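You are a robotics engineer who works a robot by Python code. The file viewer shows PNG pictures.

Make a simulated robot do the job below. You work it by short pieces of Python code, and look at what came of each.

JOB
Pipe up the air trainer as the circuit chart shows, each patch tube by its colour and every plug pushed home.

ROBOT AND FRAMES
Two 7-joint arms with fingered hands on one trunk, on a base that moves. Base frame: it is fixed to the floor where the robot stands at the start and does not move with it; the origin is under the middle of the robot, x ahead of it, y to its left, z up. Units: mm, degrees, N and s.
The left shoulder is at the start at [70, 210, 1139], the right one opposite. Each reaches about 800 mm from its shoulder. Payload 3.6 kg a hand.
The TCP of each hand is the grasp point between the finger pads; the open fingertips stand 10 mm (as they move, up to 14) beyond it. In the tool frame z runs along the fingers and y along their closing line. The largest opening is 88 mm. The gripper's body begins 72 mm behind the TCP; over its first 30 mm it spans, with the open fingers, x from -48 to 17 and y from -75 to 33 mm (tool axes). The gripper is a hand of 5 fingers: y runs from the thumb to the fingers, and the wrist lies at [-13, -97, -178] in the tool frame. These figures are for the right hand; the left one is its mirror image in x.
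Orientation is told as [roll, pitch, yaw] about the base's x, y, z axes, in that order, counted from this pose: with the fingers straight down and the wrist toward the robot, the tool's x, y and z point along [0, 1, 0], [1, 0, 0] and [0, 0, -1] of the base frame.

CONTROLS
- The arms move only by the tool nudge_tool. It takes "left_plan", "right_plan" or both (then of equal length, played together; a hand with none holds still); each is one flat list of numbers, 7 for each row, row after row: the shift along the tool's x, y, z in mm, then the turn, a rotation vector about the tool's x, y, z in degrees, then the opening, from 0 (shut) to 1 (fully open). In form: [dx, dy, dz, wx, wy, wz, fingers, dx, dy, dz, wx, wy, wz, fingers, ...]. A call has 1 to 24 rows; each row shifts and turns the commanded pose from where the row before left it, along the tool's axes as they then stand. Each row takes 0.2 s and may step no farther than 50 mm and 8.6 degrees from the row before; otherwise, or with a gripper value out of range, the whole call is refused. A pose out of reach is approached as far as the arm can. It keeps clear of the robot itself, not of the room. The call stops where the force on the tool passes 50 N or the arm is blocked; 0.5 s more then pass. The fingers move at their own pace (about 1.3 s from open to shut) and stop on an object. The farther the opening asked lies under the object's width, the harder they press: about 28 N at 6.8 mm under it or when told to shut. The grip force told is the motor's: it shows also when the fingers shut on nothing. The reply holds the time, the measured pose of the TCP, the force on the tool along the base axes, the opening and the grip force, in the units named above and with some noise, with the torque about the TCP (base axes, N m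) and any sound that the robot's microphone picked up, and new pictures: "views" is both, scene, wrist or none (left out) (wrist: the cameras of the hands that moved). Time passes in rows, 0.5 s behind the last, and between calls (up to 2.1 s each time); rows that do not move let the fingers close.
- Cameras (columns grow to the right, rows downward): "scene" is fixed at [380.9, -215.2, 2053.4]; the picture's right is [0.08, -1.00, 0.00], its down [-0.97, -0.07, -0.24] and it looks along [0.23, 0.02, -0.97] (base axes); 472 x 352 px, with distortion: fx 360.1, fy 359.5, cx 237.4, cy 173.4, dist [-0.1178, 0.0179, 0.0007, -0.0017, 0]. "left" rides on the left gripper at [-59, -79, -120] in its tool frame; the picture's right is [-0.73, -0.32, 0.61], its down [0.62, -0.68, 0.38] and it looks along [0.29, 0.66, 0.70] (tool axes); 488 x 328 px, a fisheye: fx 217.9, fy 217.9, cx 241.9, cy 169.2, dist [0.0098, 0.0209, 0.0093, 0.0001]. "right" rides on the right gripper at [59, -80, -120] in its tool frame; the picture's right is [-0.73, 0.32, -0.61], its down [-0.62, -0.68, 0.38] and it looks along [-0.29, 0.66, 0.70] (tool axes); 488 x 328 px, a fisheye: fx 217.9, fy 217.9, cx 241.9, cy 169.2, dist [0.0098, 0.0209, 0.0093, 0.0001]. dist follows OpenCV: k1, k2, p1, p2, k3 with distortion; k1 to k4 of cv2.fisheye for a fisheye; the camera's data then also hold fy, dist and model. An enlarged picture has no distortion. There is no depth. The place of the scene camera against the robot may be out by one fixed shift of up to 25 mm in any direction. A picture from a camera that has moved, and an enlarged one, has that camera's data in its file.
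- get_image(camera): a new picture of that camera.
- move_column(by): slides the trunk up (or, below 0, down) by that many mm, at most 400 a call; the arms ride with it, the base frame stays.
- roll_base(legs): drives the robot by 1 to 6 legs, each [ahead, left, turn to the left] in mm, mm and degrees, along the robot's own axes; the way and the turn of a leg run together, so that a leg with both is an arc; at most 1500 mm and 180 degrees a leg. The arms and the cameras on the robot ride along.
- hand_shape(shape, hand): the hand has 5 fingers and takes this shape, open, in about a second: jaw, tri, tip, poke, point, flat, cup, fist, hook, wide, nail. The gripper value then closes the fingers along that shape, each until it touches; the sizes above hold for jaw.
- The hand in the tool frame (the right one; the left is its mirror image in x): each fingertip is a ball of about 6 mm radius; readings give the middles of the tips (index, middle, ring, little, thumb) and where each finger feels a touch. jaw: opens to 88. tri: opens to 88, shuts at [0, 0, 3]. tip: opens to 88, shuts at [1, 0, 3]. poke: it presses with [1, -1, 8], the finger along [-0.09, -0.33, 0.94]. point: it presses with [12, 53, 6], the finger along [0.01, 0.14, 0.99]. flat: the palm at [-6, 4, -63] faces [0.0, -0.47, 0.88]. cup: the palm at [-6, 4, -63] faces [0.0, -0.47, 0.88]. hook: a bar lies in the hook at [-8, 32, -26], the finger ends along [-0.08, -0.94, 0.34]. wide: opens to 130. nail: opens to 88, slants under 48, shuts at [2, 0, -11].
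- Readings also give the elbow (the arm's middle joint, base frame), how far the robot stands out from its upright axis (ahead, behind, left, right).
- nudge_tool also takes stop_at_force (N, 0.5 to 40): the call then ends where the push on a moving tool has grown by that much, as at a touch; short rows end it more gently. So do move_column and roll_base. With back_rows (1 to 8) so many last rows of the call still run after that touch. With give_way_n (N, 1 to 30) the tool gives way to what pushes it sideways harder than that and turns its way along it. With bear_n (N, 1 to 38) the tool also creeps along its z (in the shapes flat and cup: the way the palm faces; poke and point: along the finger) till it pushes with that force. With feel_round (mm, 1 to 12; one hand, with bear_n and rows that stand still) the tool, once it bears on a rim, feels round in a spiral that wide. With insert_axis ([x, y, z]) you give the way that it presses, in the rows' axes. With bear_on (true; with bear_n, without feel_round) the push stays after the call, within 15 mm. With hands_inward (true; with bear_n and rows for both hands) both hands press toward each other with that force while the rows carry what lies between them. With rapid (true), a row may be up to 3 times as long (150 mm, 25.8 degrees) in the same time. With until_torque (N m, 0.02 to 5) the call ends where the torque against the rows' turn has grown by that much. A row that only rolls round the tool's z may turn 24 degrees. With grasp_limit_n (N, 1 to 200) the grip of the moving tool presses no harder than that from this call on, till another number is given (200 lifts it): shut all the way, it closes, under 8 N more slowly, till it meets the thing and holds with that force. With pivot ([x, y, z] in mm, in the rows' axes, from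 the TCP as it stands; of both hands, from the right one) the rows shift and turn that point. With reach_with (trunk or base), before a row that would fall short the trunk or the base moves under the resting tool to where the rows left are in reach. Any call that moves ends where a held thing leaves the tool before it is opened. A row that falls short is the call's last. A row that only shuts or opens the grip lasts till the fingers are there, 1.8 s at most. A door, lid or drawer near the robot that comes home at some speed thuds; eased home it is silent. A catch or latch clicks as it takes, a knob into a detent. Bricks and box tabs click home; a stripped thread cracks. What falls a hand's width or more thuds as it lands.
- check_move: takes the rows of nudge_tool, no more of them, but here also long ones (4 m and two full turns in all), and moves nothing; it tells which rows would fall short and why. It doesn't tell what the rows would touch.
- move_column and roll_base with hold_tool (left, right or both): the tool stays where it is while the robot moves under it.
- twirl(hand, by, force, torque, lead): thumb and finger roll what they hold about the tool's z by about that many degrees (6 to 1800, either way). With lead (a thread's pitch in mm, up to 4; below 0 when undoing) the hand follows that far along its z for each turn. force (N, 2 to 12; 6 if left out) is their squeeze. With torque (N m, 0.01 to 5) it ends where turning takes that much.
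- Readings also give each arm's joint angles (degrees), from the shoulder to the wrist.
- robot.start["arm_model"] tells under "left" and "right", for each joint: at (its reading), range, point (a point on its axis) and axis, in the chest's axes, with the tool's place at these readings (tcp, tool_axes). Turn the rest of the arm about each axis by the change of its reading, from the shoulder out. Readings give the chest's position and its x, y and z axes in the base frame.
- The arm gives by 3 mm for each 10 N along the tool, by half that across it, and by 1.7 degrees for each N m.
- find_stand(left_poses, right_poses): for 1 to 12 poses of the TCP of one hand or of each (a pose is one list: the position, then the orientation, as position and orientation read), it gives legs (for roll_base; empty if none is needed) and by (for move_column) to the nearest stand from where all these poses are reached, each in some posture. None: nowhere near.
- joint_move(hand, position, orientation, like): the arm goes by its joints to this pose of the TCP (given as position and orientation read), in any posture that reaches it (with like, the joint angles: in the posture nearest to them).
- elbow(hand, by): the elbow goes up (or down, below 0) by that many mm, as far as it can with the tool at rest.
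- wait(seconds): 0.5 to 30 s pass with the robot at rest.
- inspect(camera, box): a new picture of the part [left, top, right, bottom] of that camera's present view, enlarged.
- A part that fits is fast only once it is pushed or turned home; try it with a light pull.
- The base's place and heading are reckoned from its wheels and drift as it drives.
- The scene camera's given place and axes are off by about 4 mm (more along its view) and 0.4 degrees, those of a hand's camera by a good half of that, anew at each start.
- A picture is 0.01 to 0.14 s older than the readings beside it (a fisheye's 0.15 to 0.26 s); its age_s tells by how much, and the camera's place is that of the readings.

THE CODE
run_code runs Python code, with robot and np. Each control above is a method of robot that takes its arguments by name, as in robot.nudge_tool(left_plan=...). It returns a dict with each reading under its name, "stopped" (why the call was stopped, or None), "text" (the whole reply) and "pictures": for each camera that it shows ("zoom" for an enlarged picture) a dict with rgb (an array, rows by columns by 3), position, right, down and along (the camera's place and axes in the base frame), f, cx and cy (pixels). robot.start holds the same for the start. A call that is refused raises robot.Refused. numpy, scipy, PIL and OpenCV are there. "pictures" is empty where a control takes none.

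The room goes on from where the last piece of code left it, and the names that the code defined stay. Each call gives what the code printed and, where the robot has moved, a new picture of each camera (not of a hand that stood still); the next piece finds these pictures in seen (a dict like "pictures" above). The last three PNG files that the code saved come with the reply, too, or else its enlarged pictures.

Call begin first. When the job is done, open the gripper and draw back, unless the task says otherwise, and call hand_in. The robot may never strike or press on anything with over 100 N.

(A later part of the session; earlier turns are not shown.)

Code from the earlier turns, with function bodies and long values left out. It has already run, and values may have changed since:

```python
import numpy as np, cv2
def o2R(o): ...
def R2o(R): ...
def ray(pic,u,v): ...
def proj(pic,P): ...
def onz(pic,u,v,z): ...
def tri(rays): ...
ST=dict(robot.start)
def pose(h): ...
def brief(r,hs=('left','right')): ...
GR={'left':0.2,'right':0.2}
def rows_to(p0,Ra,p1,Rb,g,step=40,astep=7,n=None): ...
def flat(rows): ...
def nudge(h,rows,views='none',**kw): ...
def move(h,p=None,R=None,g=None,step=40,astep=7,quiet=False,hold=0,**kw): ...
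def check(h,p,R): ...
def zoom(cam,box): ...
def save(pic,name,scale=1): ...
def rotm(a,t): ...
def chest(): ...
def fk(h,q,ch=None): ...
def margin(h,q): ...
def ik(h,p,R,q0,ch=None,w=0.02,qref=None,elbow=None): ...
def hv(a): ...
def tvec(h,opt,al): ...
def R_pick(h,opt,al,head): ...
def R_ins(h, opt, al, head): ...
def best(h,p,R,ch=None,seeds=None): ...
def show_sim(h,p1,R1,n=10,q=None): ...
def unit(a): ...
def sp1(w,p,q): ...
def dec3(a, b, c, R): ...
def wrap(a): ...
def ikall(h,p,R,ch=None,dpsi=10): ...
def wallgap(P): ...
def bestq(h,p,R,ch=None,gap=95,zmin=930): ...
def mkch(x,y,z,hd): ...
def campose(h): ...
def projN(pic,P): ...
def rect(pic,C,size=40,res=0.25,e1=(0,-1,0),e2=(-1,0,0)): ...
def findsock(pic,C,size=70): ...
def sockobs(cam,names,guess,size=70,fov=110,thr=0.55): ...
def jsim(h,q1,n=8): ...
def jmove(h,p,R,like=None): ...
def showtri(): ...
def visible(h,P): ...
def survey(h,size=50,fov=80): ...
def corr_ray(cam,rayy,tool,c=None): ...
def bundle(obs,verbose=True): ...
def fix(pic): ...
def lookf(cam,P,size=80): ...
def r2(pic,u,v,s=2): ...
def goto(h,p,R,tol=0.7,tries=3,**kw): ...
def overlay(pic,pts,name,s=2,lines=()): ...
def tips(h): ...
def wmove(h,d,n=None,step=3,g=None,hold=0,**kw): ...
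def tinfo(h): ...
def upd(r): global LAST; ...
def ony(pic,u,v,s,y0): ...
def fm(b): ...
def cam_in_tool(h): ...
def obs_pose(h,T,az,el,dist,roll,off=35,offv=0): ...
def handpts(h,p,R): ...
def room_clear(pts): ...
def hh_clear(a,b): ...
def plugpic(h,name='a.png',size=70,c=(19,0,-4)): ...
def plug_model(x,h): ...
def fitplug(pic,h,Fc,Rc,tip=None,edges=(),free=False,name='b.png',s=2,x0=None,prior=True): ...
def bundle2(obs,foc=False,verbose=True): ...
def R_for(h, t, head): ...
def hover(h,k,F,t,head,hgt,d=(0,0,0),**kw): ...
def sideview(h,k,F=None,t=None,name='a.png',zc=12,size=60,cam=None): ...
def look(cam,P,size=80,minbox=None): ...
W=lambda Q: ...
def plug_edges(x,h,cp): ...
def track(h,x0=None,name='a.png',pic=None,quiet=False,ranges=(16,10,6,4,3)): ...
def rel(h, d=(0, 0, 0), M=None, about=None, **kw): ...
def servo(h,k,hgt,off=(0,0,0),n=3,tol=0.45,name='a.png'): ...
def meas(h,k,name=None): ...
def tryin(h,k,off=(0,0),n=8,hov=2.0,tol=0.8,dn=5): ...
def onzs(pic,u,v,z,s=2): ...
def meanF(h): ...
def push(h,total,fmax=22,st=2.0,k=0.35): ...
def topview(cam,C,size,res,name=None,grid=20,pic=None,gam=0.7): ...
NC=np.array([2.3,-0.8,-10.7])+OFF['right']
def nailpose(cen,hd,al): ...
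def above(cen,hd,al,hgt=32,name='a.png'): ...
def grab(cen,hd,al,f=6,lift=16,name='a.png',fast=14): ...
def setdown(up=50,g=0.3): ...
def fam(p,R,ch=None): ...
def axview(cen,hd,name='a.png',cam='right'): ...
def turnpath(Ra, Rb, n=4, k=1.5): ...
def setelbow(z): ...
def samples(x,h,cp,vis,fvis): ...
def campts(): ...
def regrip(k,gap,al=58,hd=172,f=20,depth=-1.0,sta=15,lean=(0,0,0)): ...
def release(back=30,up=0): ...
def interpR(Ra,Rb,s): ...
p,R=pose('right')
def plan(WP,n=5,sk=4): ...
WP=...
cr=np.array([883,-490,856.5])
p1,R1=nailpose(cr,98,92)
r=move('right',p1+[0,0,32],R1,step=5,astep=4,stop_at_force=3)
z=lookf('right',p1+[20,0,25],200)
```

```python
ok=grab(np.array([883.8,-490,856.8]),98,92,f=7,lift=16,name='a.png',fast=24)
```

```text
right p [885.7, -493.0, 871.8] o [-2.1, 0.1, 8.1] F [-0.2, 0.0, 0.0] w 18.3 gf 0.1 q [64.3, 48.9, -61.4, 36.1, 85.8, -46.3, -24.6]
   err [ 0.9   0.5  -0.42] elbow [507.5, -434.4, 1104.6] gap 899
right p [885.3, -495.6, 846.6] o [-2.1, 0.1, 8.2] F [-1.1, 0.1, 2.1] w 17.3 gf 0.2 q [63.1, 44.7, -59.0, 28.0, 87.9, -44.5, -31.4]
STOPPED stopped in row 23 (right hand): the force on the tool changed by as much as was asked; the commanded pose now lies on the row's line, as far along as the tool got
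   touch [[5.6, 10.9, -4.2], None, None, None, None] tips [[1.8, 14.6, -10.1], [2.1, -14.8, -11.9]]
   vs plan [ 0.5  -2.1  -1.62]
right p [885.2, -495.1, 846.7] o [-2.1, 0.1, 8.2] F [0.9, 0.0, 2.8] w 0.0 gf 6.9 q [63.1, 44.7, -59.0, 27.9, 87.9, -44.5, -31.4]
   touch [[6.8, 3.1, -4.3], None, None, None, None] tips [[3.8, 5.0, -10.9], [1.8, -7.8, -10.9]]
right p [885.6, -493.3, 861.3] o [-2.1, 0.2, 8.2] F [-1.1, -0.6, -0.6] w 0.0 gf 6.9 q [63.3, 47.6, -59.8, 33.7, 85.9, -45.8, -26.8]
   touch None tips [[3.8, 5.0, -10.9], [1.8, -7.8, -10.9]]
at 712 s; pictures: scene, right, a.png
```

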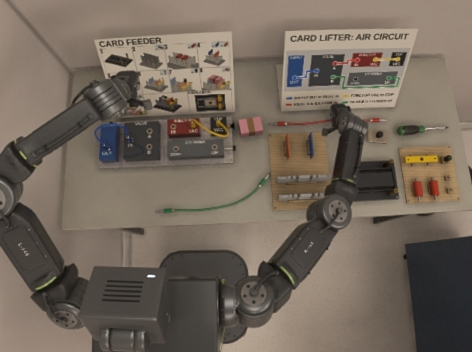

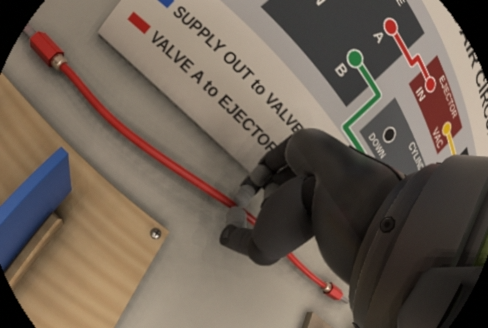

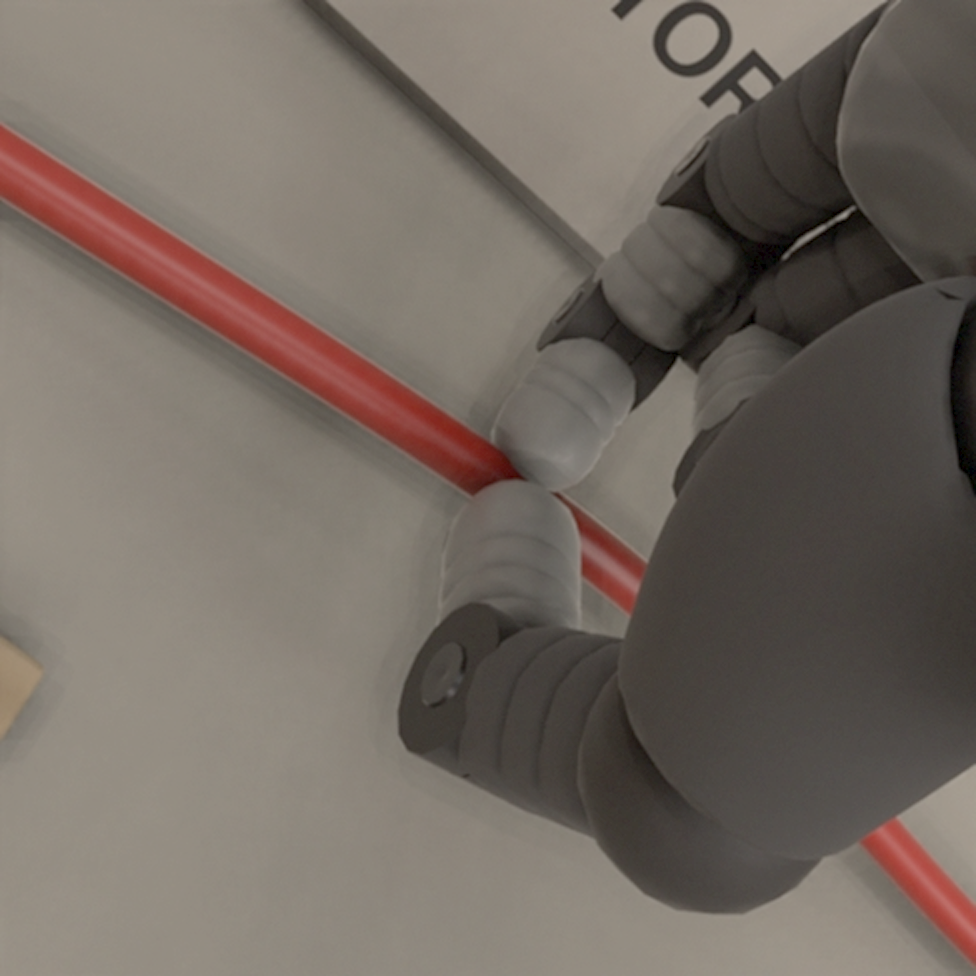

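```python
r=wmove('right',[-18,0,85],step=15,g=0.2)
r=upd(robot.hand_shape(shape='tip',hand='right'));brief(r,('right',))
r=wmove('right',[0,0,0],g=0.2,n=1,hold=5)
R1=R_pick('right','C',90,98)
ct=np.array([884.6,-490,856.5]);p1=ct-R1@np.array([0.8,0,3.0])
goto('right',p1+[0,0,22],R1,tries=3,tol=1.0,step=12);print(ST['right_fingertips'])
axview(np.array([884.6,-490,853.7]),98,'a.png')
plugpic('right','b.png',120,(0,0,10))
```

```text
right p [866.8, -494.7, 946.5] o [-2.1, 0.1, 8.1] F [0.2, -1.2, 1.1] w 18.7 gf 0.1 q [66.8, 59.3, -59.9, 54.9, 80.1, -54.5, -12.3]
right p [866.3, -494.9, 946.2] o [-2.1, 0.2, 8.2] F [0.9, -0.7, 1.3] w 81.8 gf 0.1 q [66.7, 59.3, -59.9, 54.9, 80.1, -54.5, -12.4]
right p [866.3, -494.9, 946.2] o [-2.1, 0.2, 8.2] F [0.0, -0.7, 0.5] w 19.9 gf 0.1 q [66.7, 59.3, -59.9, 54.9, 80.1, -54.5, -12.4]
right p [884.0, -491.7, 881.3] o [0.1, 0.1, 7.8] F [-0.6, 0.5, -0.5] w 19.9 gf 0.0 q [63.8, 48.9, -56.8, 36.0, 84.6, -49.2, -24.9]
   err [-0.71 -0.91 -0.2 ] elbow [508.5, -436.3, 1103.4] gap 901
[[0.5, 14.3, 3.6], [-7.3, -3.1, -40.2], [-21.1, -5.1, -46.8], [-31.1, -6.7, -52.1], [-0.6, -15.9, 2.1]]
at 720 s; pictures: scene, right, a.png, b.png
```

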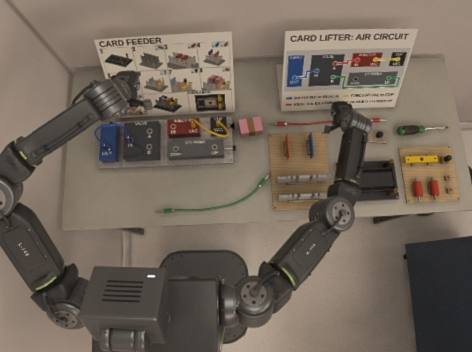

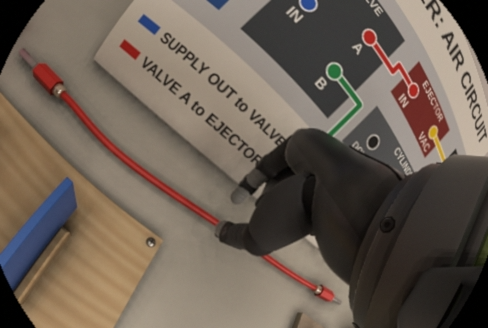

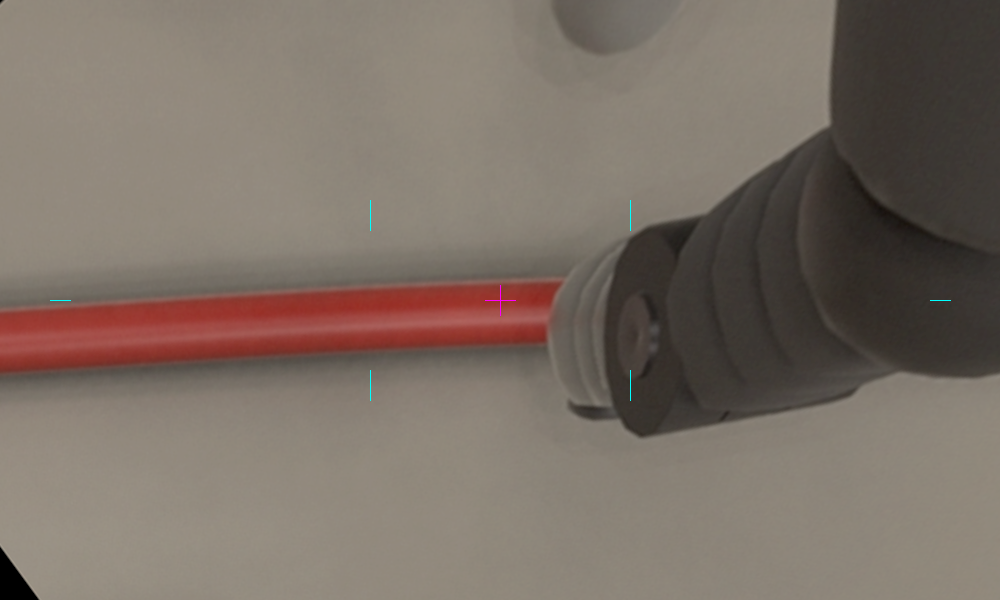

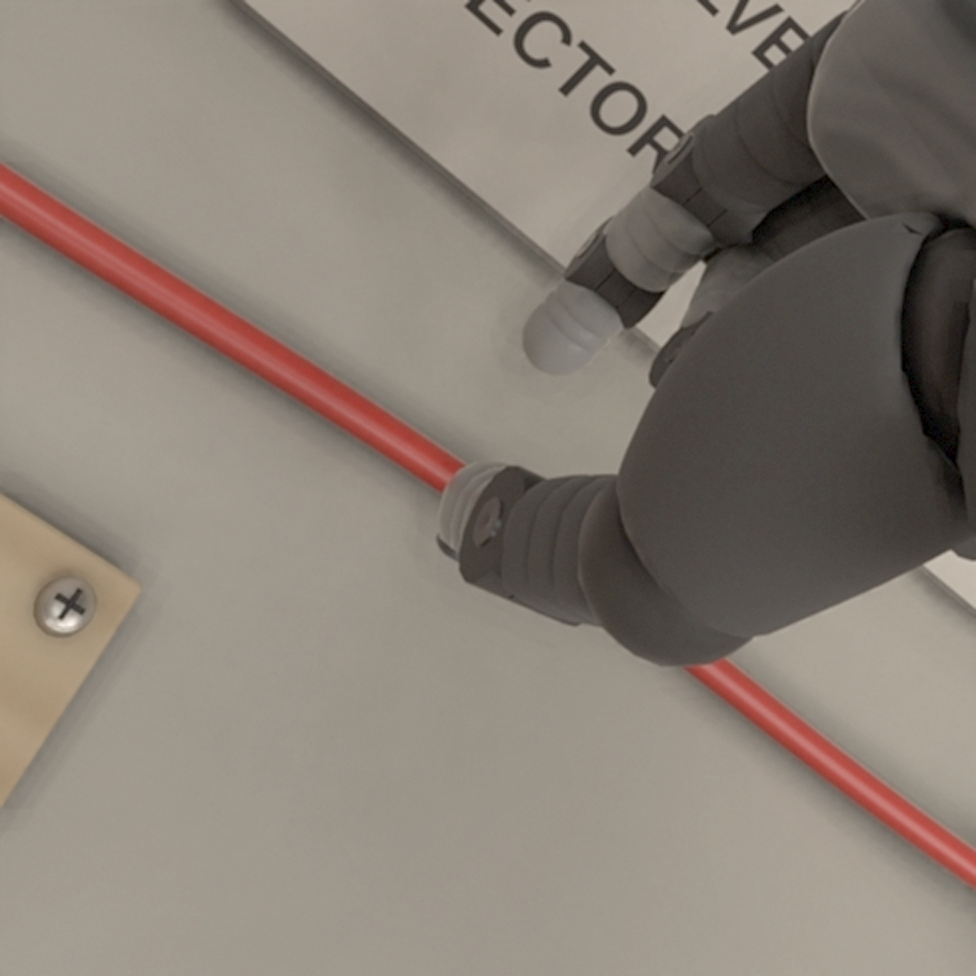

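```python
r=wmove('right',[-0.5,0,-8],step=4)
r=wmove('right',[0,0,-18],step=1.3,stop_at_force=3);tinfo('right')
r=wmove('right',[0,0,0],g=0.0,n=1,hold=5,grasp_limit_n=9,bear_n=4);tinfo('right')
r=wmove('right',[0,0,12],step=3,hold=2);tinfo('right')
plugpic('right','b.png',100,(0,0,5))
```

```text
right p [884.4, -491.8, 872.9] o [0.1, 0.3, 7.8] F [0.5, -0.2, 0.2] w 19.9 gf 0.1 q [63.3, 48.1, -56.3, 34.6, 85.0, -48.6, -26.2]
right p [884.1, -491.8, 860.5] o [0.1, 0.2, 7.8] F [-0.5, 0.2, 1.7] w 19.9 gf 0.1 q [62.6, 46.3, -55.4, 31.3, 85.7, -47.4, -29.0]
STOPPED stopped in row 14 (right hand): the force on the tool changed by as much as was asked; the commanded pose now lies on the row's line, as far along as the tool got
   touch [[2.8, 15.7, 9.9], None, None, None, None] tips [[0.5, 14.3, 3.6], [-0.6, -15.9, 2.1]]
right p [884.1, -492.2, 861.0] o [0.1, 0.0, 7.8] F [0.5, -2.2, 4.1] w 0.0 gf 9.3 q [62.6, 46.7, -55.5, 31.9, 85.5, -47.6, -28.4]
   touch None tips [[2.2, 3.9, 4.6], [1.1, -4.6, 4.4]]
right p [883.9, -490.9, 872.2] o [0.1, 0.2, 8.0] F [0.0, 0.3, 0.5] w 0.0 gf 8.5 q [63.0, 48.1, -55.7, 34.7, 84.6, -48.7, -26.2]
   touch None tips [[3.8, -1.9, 1.9], [-3.3, 0.6, 1.1]]
at 729 s; pictures: scene, right, b.png
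```

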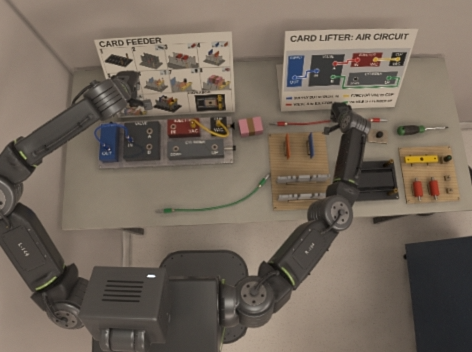

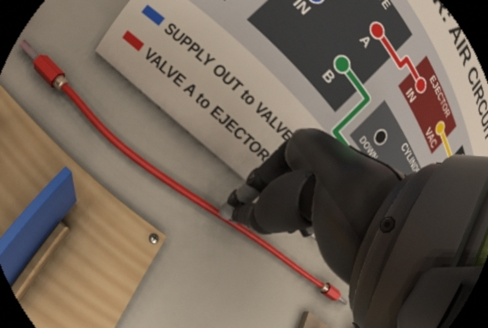

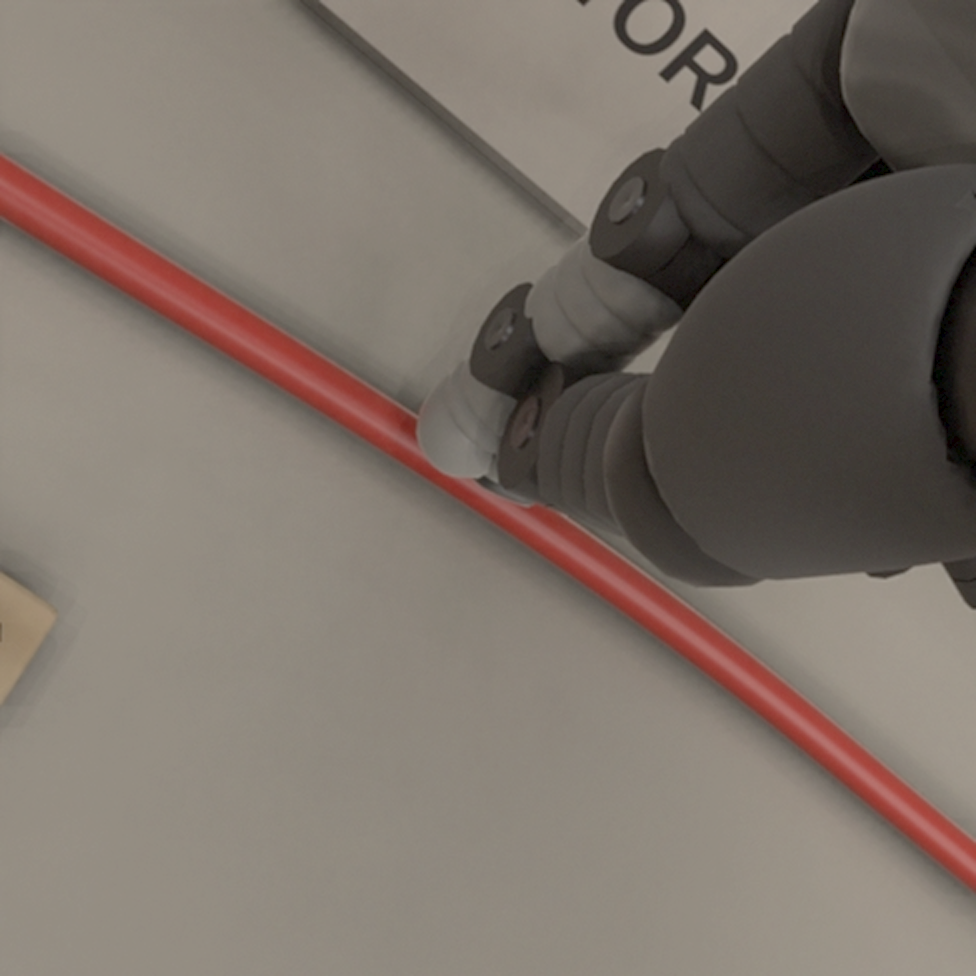

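```python
r=wmove('right',[-15,0,100],step=15,g=0.2)
r=upd(robot.hand_shape(shape='nail',hand='right'));GR['right']=0.24
r=wmove('right',[0,0,0],n=1,hold=4)
cr=np.array([858.5,-310,857])
p1,R1=nailpose(cr,96,103)
r=move('right',p1+[0,0,120],R1,step=20,astep=5)
topview('right',[850,-315,857],(200,160),0.2,'a.png',10)
fam(p1,R1)
```

```text
right p [867.3, -492.5, 973.9] o [0.1, 0.2, 8.0] F [0.3, -0.5, 0.0] w 17.1 gf 0.1 q [68.0, 58.5, -55.2, 53.8, 79.3, -59.5, -12.9]
right p [867.6, -492.4, 974.0] o [0.1, 0.2, 8.0] F [0.1, -0.3, 0.2] w 21.1 gf 0.0 q [68.1, 58.4, -55.2, 53.7, 79.3, -59.6, -13.0]
right p [859.6, -316.2, 967.5] o [-13.1, -0.1, 6.1] F [-0.1, -0.4, 0.0] w 21.1 gf 0.1 q [69.4, 52.2, -66.2, 86.1, 47.4, -69.9, 29.8]
   err [ 0.06 -1.11 -1.77] ang 0.17
    8 [ 34.   5.  12.  77.  -4. -72. -19.] [ 481. -258.  946.]
    8 [ 33.  11.   4.  77.   1. -73. -12.] [ 478. -287.  948.]
    9 [ 36.  -1.  20.  77. -10. -72. -25.] [ 485. -231.  950.]
    8 [ 33.  17.  -4.  77.   7. -72.  -5.] [ 477. -315.  953.]
    10 [ 38.  -6.  28.  77. -15. -70. -32.] [ 491. -204.  958.]
    9 [ 34.  23. -12.  77.  13. -71.   1.] [ 477. -341.  964.]
    11 [ 42. -11.  37.  77. -21. -68. -38.] [ 498. -179.  971.]
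    4 [ 42. -11.  37.  77. 159.  68. 142.] [ 498. -179.  971.]
    11 [ 36.  29. -21.  77.  18. -69.   8.] [ 480. -365.  978.]
    7 [ 46. -16.  46.  77. -26. -66. -45.] [ 506. -158.  987.]
    7 [ 46. -16.  46.  77. 154.  66. 135.] [ 506. -158.  987.]
    13 [ 39.  35. -30.  77.  24. -67.  14.] [ 483. -387.  996.]
    6 [  39.   35.  -30.   77. -156.   67. -166.] [ 483. -387.  996.]
    3 [ 51. -20.  55.  77. -31. -63. -51.] [ 515. -139. 1007.]
    3 [ 51. -20.  55.  77. 149.  63. 129.] [ 515. -139. 1007.]
    16 [ 43.  40. -41.  77.  29. -64.  20.] [ 488. -405. 1018.]
    12 [  43.   40.  -41.   77. -151.   64. -160.] [ 488. -405. 1018.]
    0 [ 56. -23.  65.  77. -36. -59. -57.] [ 524. -125. 1030.]
    0 [ 56. -23.  65.  77. 144.  59. 123.] [ 524. -125. 1030.]
    20 [ 49.  44. -53.  77.  34. -61.  27.] [ 494. -419. 1042.]
    17 [  49.   44.  -53.   77. -146.   61. -153.] [ 494. -419. 1042.]
    23 [ 57.  47. -66.  77.  38. -57.  33.] [ 502. -429. 1067.]
    22 [  57.   47.  -66.   77. -142.   57. -147.] [ 502. -429. 1067.]
    27 [ 65.  49. -80.  77.  43. -53.  39.] [ 510. -433. 1094.]
    26 [  65.   49.  -80.   77. -137.   53. -141.] [ 510. -433. 1094.]
    32 [ 75.  49. -95.  77.  47. -49.  44.] [ 519. -433. 1121.]
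    30 [  75.   49.  -95.   77. -133.   49. -136.] [ 519. -433. 1121.]
    37 [  84.   48. -110.   77.   50.  -44.   50.] [ 528. -428. 1148.]
    34 [  84.   48. -110.   77. -130.   44. -130.] [ 528. -428. 1148.]
    1 [ 88. -22. 118.  77. -55. -36. -87.] [ 567. -124. 1161.]
    1 [ 88. -22. 118.  77. 125.  36.  93.] [ 567. -124. 1161.]
    23 [  91.   45. -123.   77.   54.  -39.   56.] [ 538. -418. 1173.]
    23 [  91.   45. -123.   77. -127.   39. -124.] [ 538. -418. 1173.]
    4 [ 94. -19. 128.  77. -57. -31. -93.] [ 574. -138. 1185.]
    4 [ 94. -19. 128.  77. 123.  31.  87.] [ 574. -138. 1185.]
    11 [  98.   41. -136.   77.   56.  -34.   62.] [ 547. -404. 1195.]
    11 [  98.   41. -136.   77. -124.   34. -118.] [ 547. -404. 1195.]
    8 [  98.  -14.  137.   77.  -59.  -26. -100.] [ 579. -156. 1206.]
    8 [ 98. -14. 137.  77. 121.  26.  80.] [ 579. -156. 1206.]
    0 [ 103.   36. -147.   77.   58.  -28.   69.] [ 556. -386. 1215.]
    0 [ 103.   36. -147.   77. -122.   28. -111.] [ 556. -386. 1215.]
    1 [ 102.  -10.  146.   77.  -59.  -20. -109.] [ 582. -178. 1224.]
    1 [102. -10. 146.  77. 121.  20.  71.] [ 582. -178. 1224.]
at 739 s; pictures: scene, right, a.png
```

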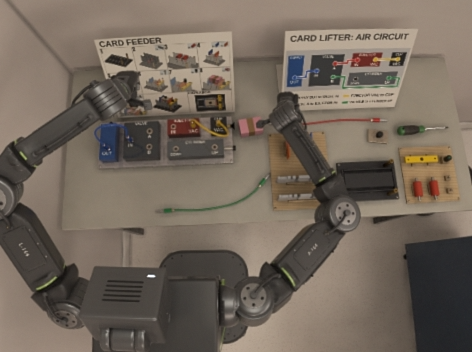

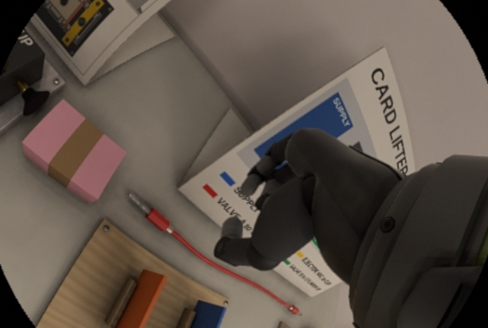

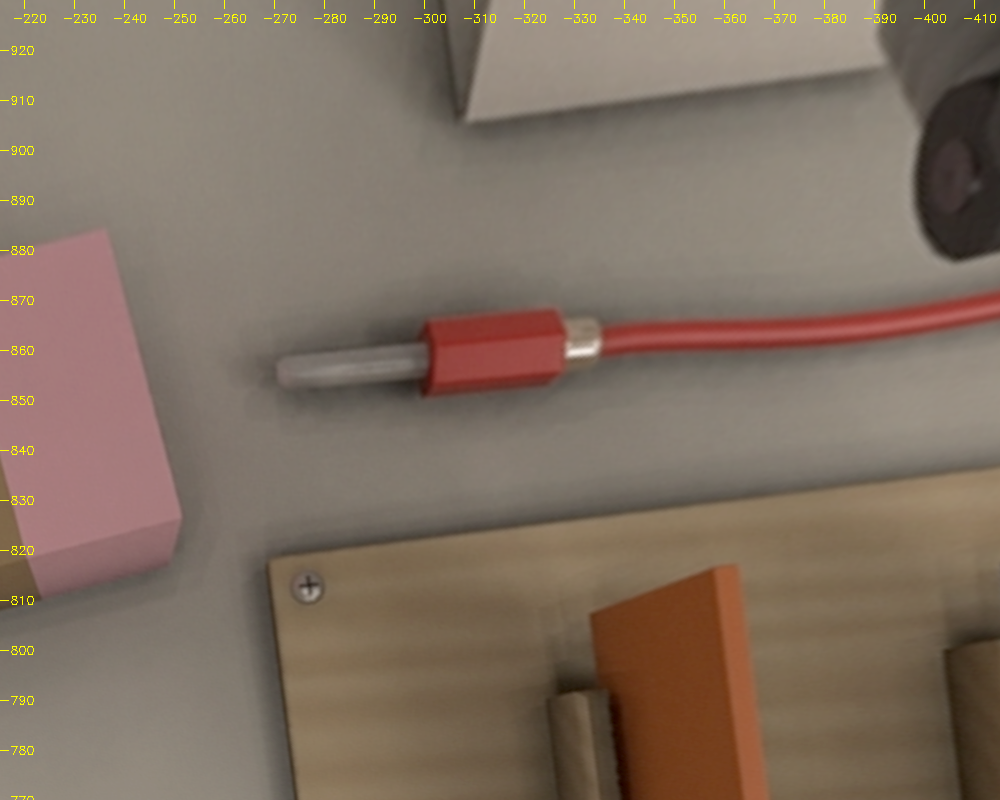

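```python
GR['right']=0.22
cr=np.array([859.3,-313,857])
p1,R1=nailpose(cr+2.3*hv(5),95,102)
r=move('right',p1+[0,0,60],R1,step=10,astep=4,stop_at_force=3)
r=move('right',p1+[0,0,26],R1,step=4,astep=4,stop_at_force=2.5);tinfo('right')
axview(cr,95,'a.png')
z=lookf('right',p1+[-20,0,15],200);save(cv2.resize(np.asarray(z['rgb'],np.uint8),None,fx=2,fy=2,interpolation=cv2.INTER_CUBIC),'b.png')
topview('scene',[840,-320,900],(260,200),0.26,'c.png',20)
```

```text
right p [861.0, -315.8, 910.2] o [-12.4, 0.1, 5.1] F [0.2, 0.1, 0.5] w 21.1 gf 0.0 q [64.7, 50.4, -68.9, 82.0, 44.0, -63.0, 33.1]
   err [-1.53  1.97  1.02] ang 0.42
right p [863.4, -317.8, 873.5] o [-11.9, 0.2, 5.0] F [-0.3, -1.1, -0.6] w 21.1 gf 0.1 q [61.3, 48.8, -69.2, 78.2, 42.3, -58.3, 33.5]
   err [ 0.87 -0.03 -1.68] ang 0.22
   touch None tips [[2.1, 16.3, -11.3], [1.7, -17.3, -10.9]]
at 744 s; pictures: scene, right, a.png, b.png, c.png
```

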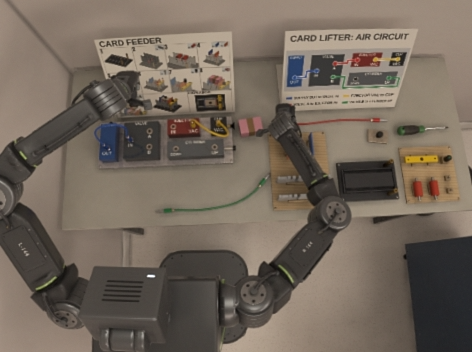

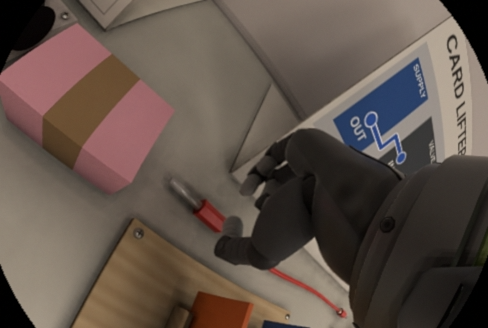

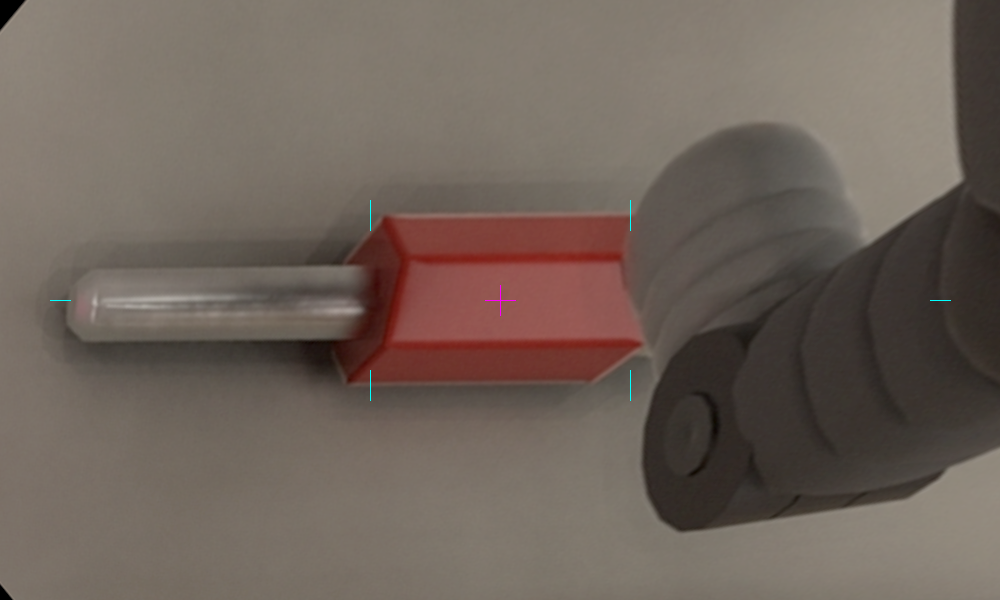

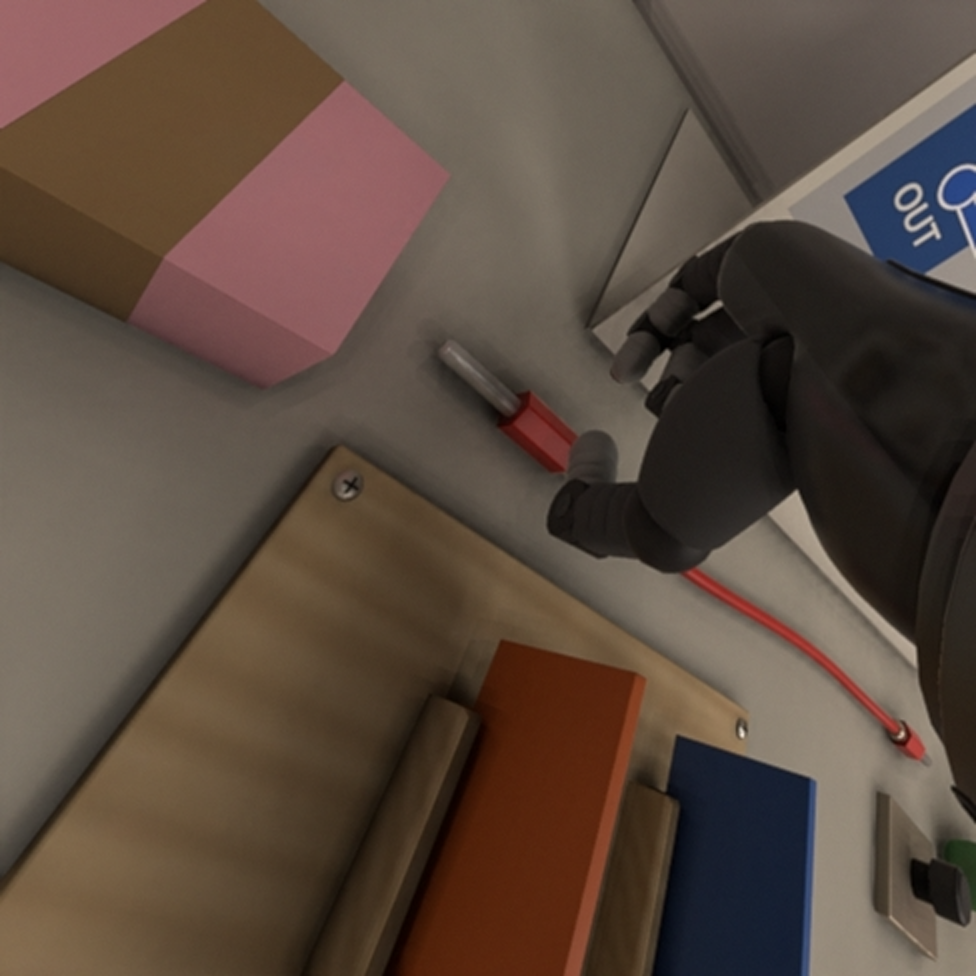

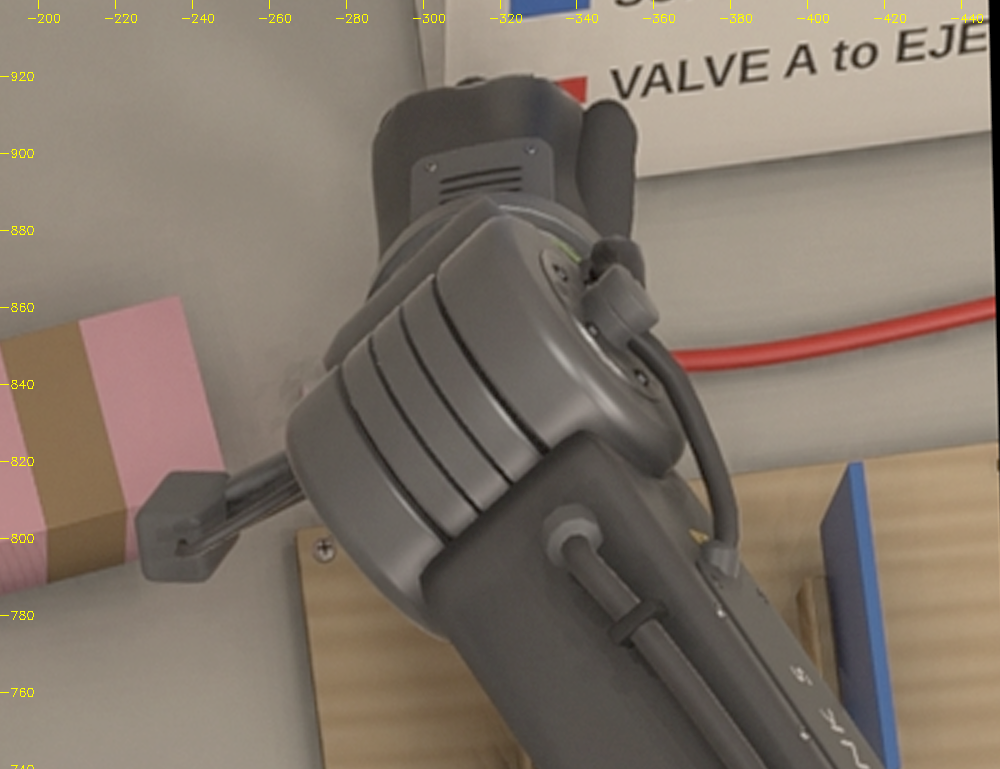

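```python
ok=grab(cr+2.0*hv(5),95,102,f=7,lift=16,name='a.png',fast=24)
```

```text
right p [861.5, -317.4, 872.7] o [-11.8, -0.3, 4.9] F [0.5, -1.2, 0.5] w 21.1 gf 0.0 q [60.9, 49.5, -69.1, 79.7, 41.5, -58.3, 34.6]
   err [-0.73  0.4  -0.48] elbow [500.3, -436.3, 1084.8] gap 900
right p [861.9, -316.4, 846.0] o [-11.8, -0.3, 4.9] F [0.8, -0.4, 2.2] w 19.3 gf 0.0 q [58.5, 47.8, -69.3, 76.6, 39.6, -55.2, 35.2]
STOPPED stopped in row 23 (right hand): the force on the tool changed by as much as was asked; the commanded pose now lies on the row's line, as far along as the tool got
   touch [[4.8, 11.5, -3.3], None, None, None, None] tips [[1.8, 14.6, -9.4], [2.4, -15.8, -10.9]]
   vs plan [-0.33  1.4  -3.18]
right p [862.7, -316.5, 846.0] o [-11.8, -0.3, 4.9] F [0.5, 0.8, 4.9] w 11.7 gf 6.8 q [58.3, 47.7, -69.3, 76.2, 39.6, -54.9, 35.1]
   touch [[3.9, 8.5, -8.8], None, None, None, [3.1, -8.9, -11.7]] tips [[3.6, 10.7, -10.2], [1.4, -12.7, -11.9]]
right p [862.4, -316.9, 859.4] o [-11.8, -0.3, 4.9] F [0.1, -0.1, -0.1] w 9.3 gf 2.9 q [59.3, 48.6, -68.7, 78.2, 40.4, -56.9, 34.7]
   touch [[2.6, 5.8, -10.7], None, None, None, [1.9, -8.0, -8.5]] tips [[1.9, 9.9, -10.7], [1.8, -12.9, -10.5]]
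at 754 s; pictures: scene, right, a.png
```

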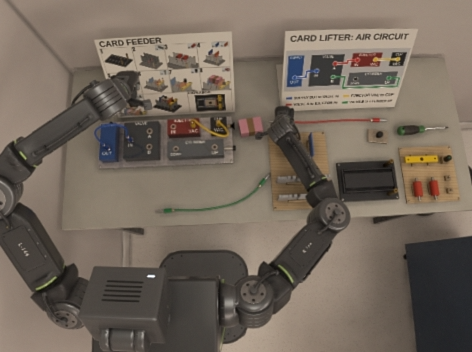

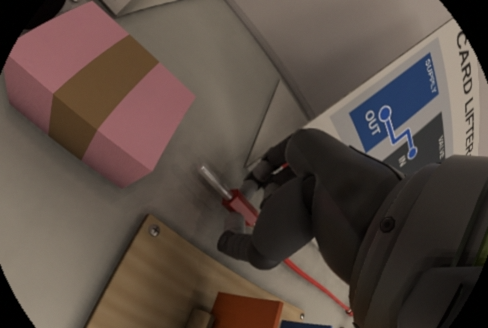

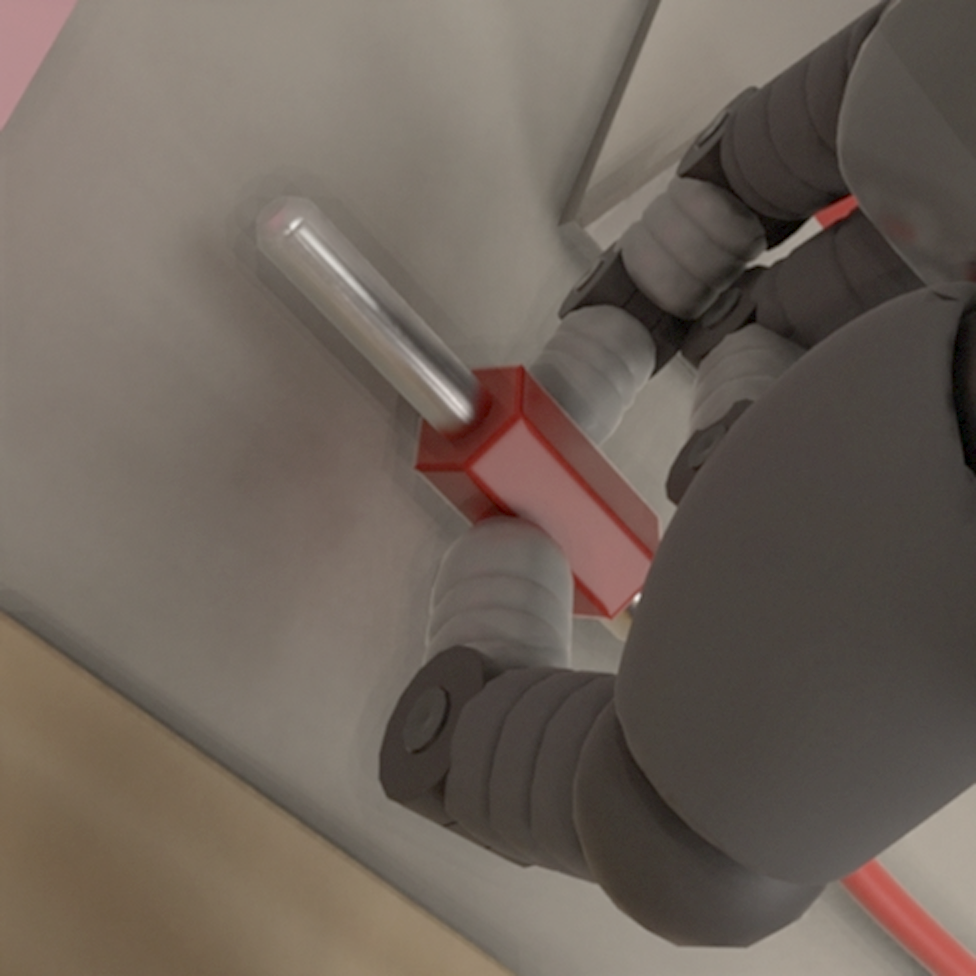

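```python
r=wmove('right',[0,0,0],n=1,hold=2);tinfo('right')
Rr=lambda al,hd=95:R_pick('right','C',al,hd)
WP=[([861,-318,900.],Rr(92)),([861,-322,960.],Rr(76)),([861,-328,1030.],Rr(60)),([858,-328,1090.],Rr(50)),([855,-320,1155.],Rr(42))]
plan(WP,n=4,sk=6)
```

```text
right p [862.3, -317.0, 859.4] o [-11.8, -0.2, 4.9] F [0.2, -0.2, 0.1] w 10.6 gf 3.1 q [59.3, 48.6, -68.7, 78.3, 40.4, -56.9, 34.7]
   touch [[3.3, 6.4, -12.0], None, None, None, [2.7, -7.8, -9.7]] tips [[3.7, 10.6, -10.7], [1.8, -12.9, -10.5]]
every row is in reach

[ 861. -318.  900.] [-2.  0.  5.] cam [ 771.44 -258.15 1025.72] wrist [ 764.96 -333.21 1078.35]
    0 [ 38.  15.   6.  78.  13. -81.  -9.] [ 495. -307.  969.]
    2 [ 51. -12.  46.  78. -20. -79. -42.] [ 528. -176. 1008.]
    15 [ 47.  45. -39.  78.  44. -65.  20.] [ 489. -425. 1044.]
    2 [ 68. -21.  75.  78. -38. -69. -59.] [ 552. -132. 1078.]
    30 [ 72.  54. -81.  78.  59. -50.  34.] [ 502. -452. 1125.]
    2 [ 87. -21. 106.  78. -54. -55. -74.] [ 571. -131. 1162.]
    19 [ 100.   49. -128.   78.   73.  -32.   45.] [ 523. -436. 1207.]
    11 [104. -12. 134.  78. -69. -38. -87.] [ 580. -172. 1237.]
[ 861. -322.  960.] [14.  0.  5.] cam [ 774.69 -299.27 1099.44] wrist [ 769.22 -385.92 1129.57]
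    0 [ 43.  33.  -6.  76.  44. -81.   5.] [ 500. -384. 1016.]
    8 [  52.   49.  -36.   76. -116.   65. -164.] [ 488. -444. 1072.]
    14 [  78.   59.  -82.   76.  -95.   47. -158.] [ 490. -470. 1150.]
    8 [ 92. -14. 104.  76. 125.  73. 114.] [ 583. -168. 1190.]
    9 [ 109.   53. -132.   76.  -68.   29. -162.] [ 503. -455. 1231.]
    0 [ -65.  131.   35.   76.  -54.   23. -169.] [ 510. -441. 1254.]
    5 [-58. 142.  15.  76.  -9.  16. 159.] [ 526. -402. 1291.]
[ 861. -328. 1030.] [30.  0.  5.] cam [ 778.14 -344.73 1172.35] wrist [ 773.11 -436.33 1177.65]
    2 [ 52.  42. -14.  69.  68. -79.  10.] [ 504. -422. 1064.]
    19 [ 65.  56. -50.  69.  92. -62.  14.] [ 487. -466. 1123.]
    36 [  96.   61. -101.   69.  120.  -45.    8.] [ 484. -477. 1198.]
    0 [ 121.   51. -147.   69.  161.  -34.  -14.] [ 495. -452. 1268.]
    10 [-56. 134.  22.  69.  -2.  33. 156.] [ 502. -436. 1287.]
    2 [ -52.  144.    3.   69. -149.  -36.  -44.] [ 517. -397. 1315.]
[ 858. -328. 1090.] [40.  0.  5.] cam [ 777.28 -369.21 1228.55] wrist [ 772.21 -460.36 1218.  ]
    0 [ 59.  45. -16.  65.  79. -81.  14.] [ 510. -431. 1092.]
    16 [ 73.  58. -53.  65. 104. -64.  14.] [ 489. -470. 1147.]
    29 [ 103.   61. -104.   65.  134.  -50.    4.] [ 480. -479. 1216.]
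    8 [-55. 129.  31.  65.  -6.  43. 164.] [ 487. -454. 1282.]
    5 [122.  12. 142.  65. -94. -71. -54.] [ 554. -297. 1325.]
[ 855. -320. 1155.] [48.  0.  5.] cam [ 775.94 -380.09 1287.47] wrist [ 770.66 -468.9  1264.44]
    4 [ 70.  51. -31.  62.  95. -77.  19.] [ 508. -449. 1137.]
    19 [ 91.  60. -75.  62. 123. -62.  14.] [ 486. -475. 1195.]
    5 [-61. 123.  55.  62. 156. -52.  -1.] [ 478. -470. 1262.]
    2 [126.  12. 139.  62.  87.  78. 135.] [ 544. -300. 1341.]
at 755 s; pictures: scene
```

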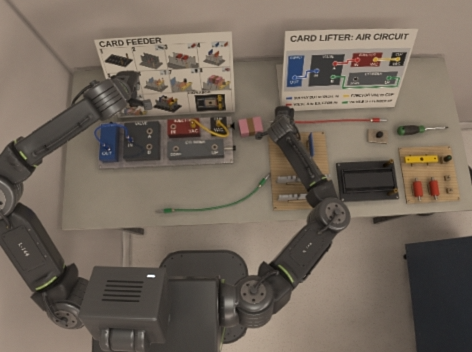

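```python
r=wmove('right',[0,0,0],g=0.0,n=1,hold=3,grasp_limit_n=7.5);tinfo('right')
r=wmove('right',[0,0,0],g=0.0,n=1,hold=2);tinfo('right')
plugpic('right','a.png',90,(8,0,-8))
```

```text
right p [862.2, -316.9, 859.4] o [-11.8, -0.2, 4.9] F [-0.1, -1.0, 0.4] w 10.6 gf 3.6 q [59.3, 48.6, -68.7, 78.3, 40.4, -56.9, 34.7]
   touch [[3.3, 6.4, -12.3], None, None, None, [2.7, -8.1, -9.5]] tips [[3.7, 10.6, -10.7], [1.8, -12.9, -10.5]]
right p [862.3, -316.9, 859.4] o [-11.8, -0.2, 4.9] F [0.1, 0.1, 0.5] w 10.6 gf 3.2 q [59.3, 48.6, -68.7, 78.3, 40.4, -56.9, 34.7]
   touch [[3.0, 5.8, -12.4], None, None, None, [3.0, -8.4, -9.9]] tips [[3.7, 10.6, -10.7], [1.8, -12.9, -10.5]]
at 756 s; pictures: scene, a.png
```

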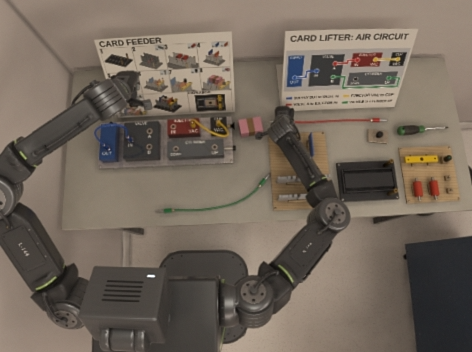

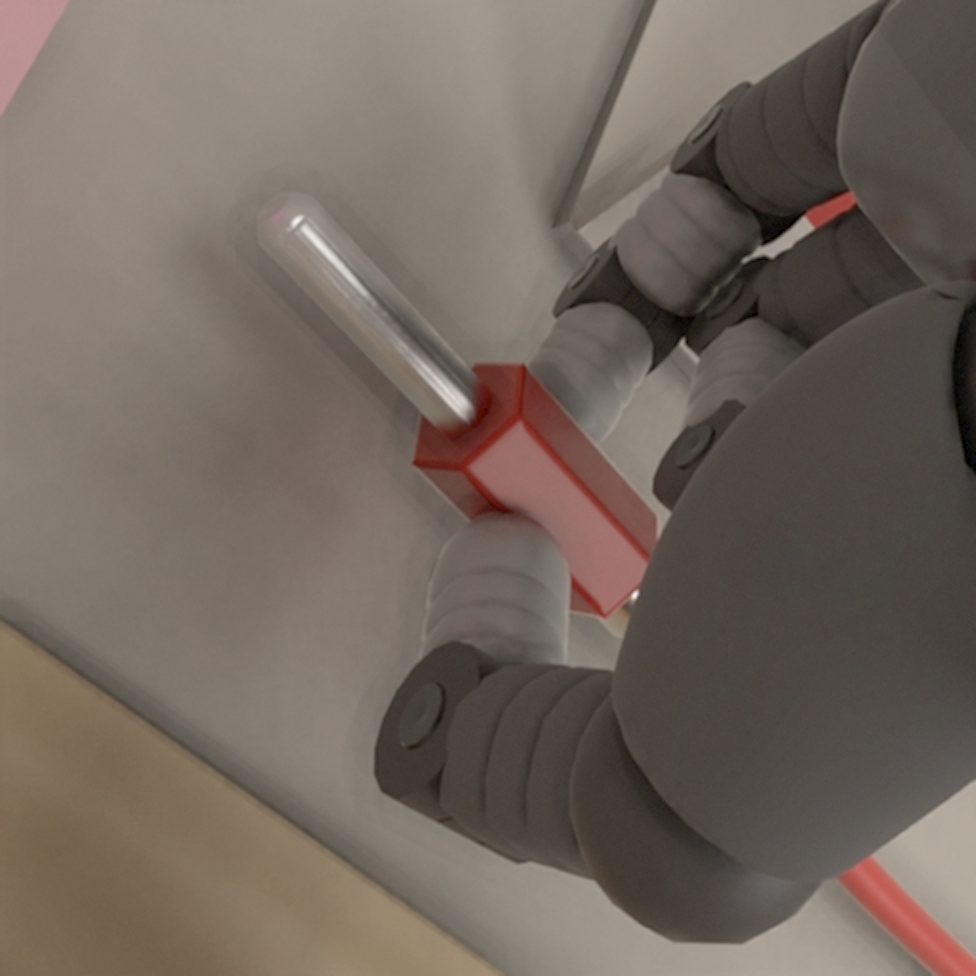

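```python
setdown(24,g=0.24)
cr=pose('right')[0]+pose('right')[1]@NC;cr[2]=857;print(cr,NC)
axview(cr,95,'a.png')
```

```text
right p [860.5, -317.2, 857.0] o [-11.8, -0.2, 4.9] F [-0.2, 0.5, -0.5] w 10.6 gf 3.4 q [59.0, 48.4, -68.7, 77.9, 40.1, -56.6, 34.8]
right p [862.4, -315.9, 846.6] o [-11.8, -0.3, 4.9] F [-0.7, -0.2, 2.4] w 9.4 gf 3.6 q [58.1, 47.7, -68.8, 76.7, 39.4, -55.4, 34.9]
STOPPED stopped in row 9 (right hand): the force on the tool changed by as much as was asked; the commanded pose now lies on the row's line, as far along as the tool got
right p [862.3, -317.1, 847.5] o [-11.8, -0.2, 4.9] F [0.0, -0.1, 2.2] w 21.9 gf 0.0 q [58.1, 47.8, -68.7, 76.6, 39.6, -55.3, 34.8]
right p [861.6, -317.4, 870.9] o [-11.8, -0.2, 4.9] F [0.7, -0.1, -0.4] w 21.3 gf 0.0 q [59.8, 48.9, -67.7, 78.9, 41.0, -58.2, 33.9]
[ 860.65 -312.45  857.  ] [ 3.3 -0.5 -8.7]
at 763 s; pictures: scene, right, a.png
```

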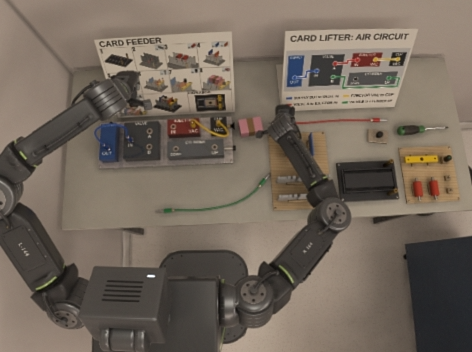

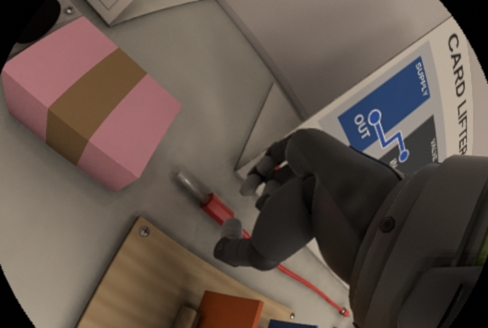

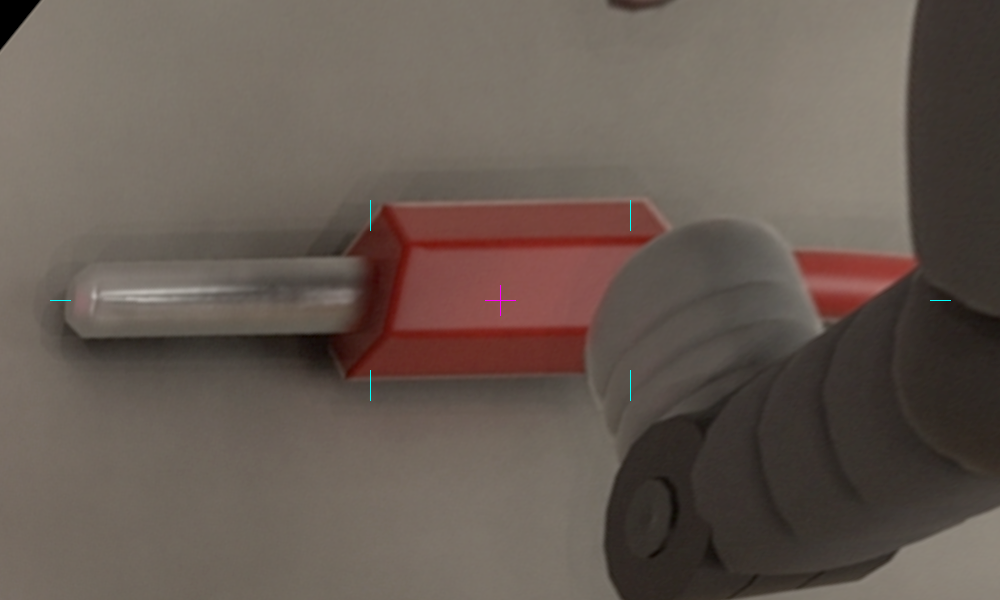

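```python
GR['right']=0.24
ok=grab(cr+1.6*hv(5)-1*hv(95),95,86,f=6.5,lift=14,name='a.png',fast=24)
r=wmove('right',[0,0,0],n=1,hold=2);tinfo('right')
```

```text
right p [863.5, -315.6, 872.5] o [4.0, 0.1, 5.0] F [-0.6, -0.6, -1.0] w 21.2 gf 0.0 q [57.3, 51.0, -62.1, 74.2, 59.1, -50.1, 25.5]
   err [0.44 0.34 0.41] elbow [490.6, -445.3, 1078.2] gap 908
right p [863.4, -315.7, 844.0] o [4.0, 0.1, 5.1] F [0.5, -0.4, 0.3] w 21.1 gf 0.1 q [55.0, 49.5, -62.3, 71.5, 58.3, -47.1, 24.8]
STOPPED stopped in row 22 (right hand): the force on the tool changed by as much as was asked; the commanded pose now lies on the row's line, as far along as the tool got
   touch None tips [[2.2, 15.3, -10.8], [1.4, -17.2, -11.2]]
   vs plan [ 0.34  0.24 -4.09]
right p [861.9, -315.8, 844.9] o [4.0, 0.0, 5.0] F [-0.9, -0.8, 2.8] w 10.8 gf 6.3 q [54.9, 49.5, -62.3, 71.3, 58.3, -46.8, 24.7]
   touch [[2.4, 5.7, -11.3], None, None, None, [1.7, -8.1, -10.6]] tips [[3.4, 10.3, -10.6], [1.2, -12.5, -12.6]]
right p [862.3, -315.5, 857.4] o [4.0, 0.0, 5.0] F [0.2, 0.1, -0.9] w 10.3 gf 7.0 q [55.6, 50.4, -61.8, 73.2, 58.3, -48.5, 25.3]
   touch [[3.5, 5.7, -11.8], None, None, None, [2.1, -8.4, -9.6]] tips [[3.4, 10.3, -10.6], [1.2, -12.5, -12.6]]
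right p [862.5, -315.4, 857.1] o [4.0, 0.1, 5.0] F [0.1, 0.0, -0.2] w 10.3 gf 7.1 q [55.6, 50.4, -61.8, 73.1, 58.4, -48.5, 25.2]
   touch [[3.2, 6.1, -12.1], None, None, None, [1.6, -8.3, -10.2]] tips [[3.4, 10.3, -10.6], [1.2, -12.5, -12.6]]
at 773 s; pictures: scene, right, a.png
```

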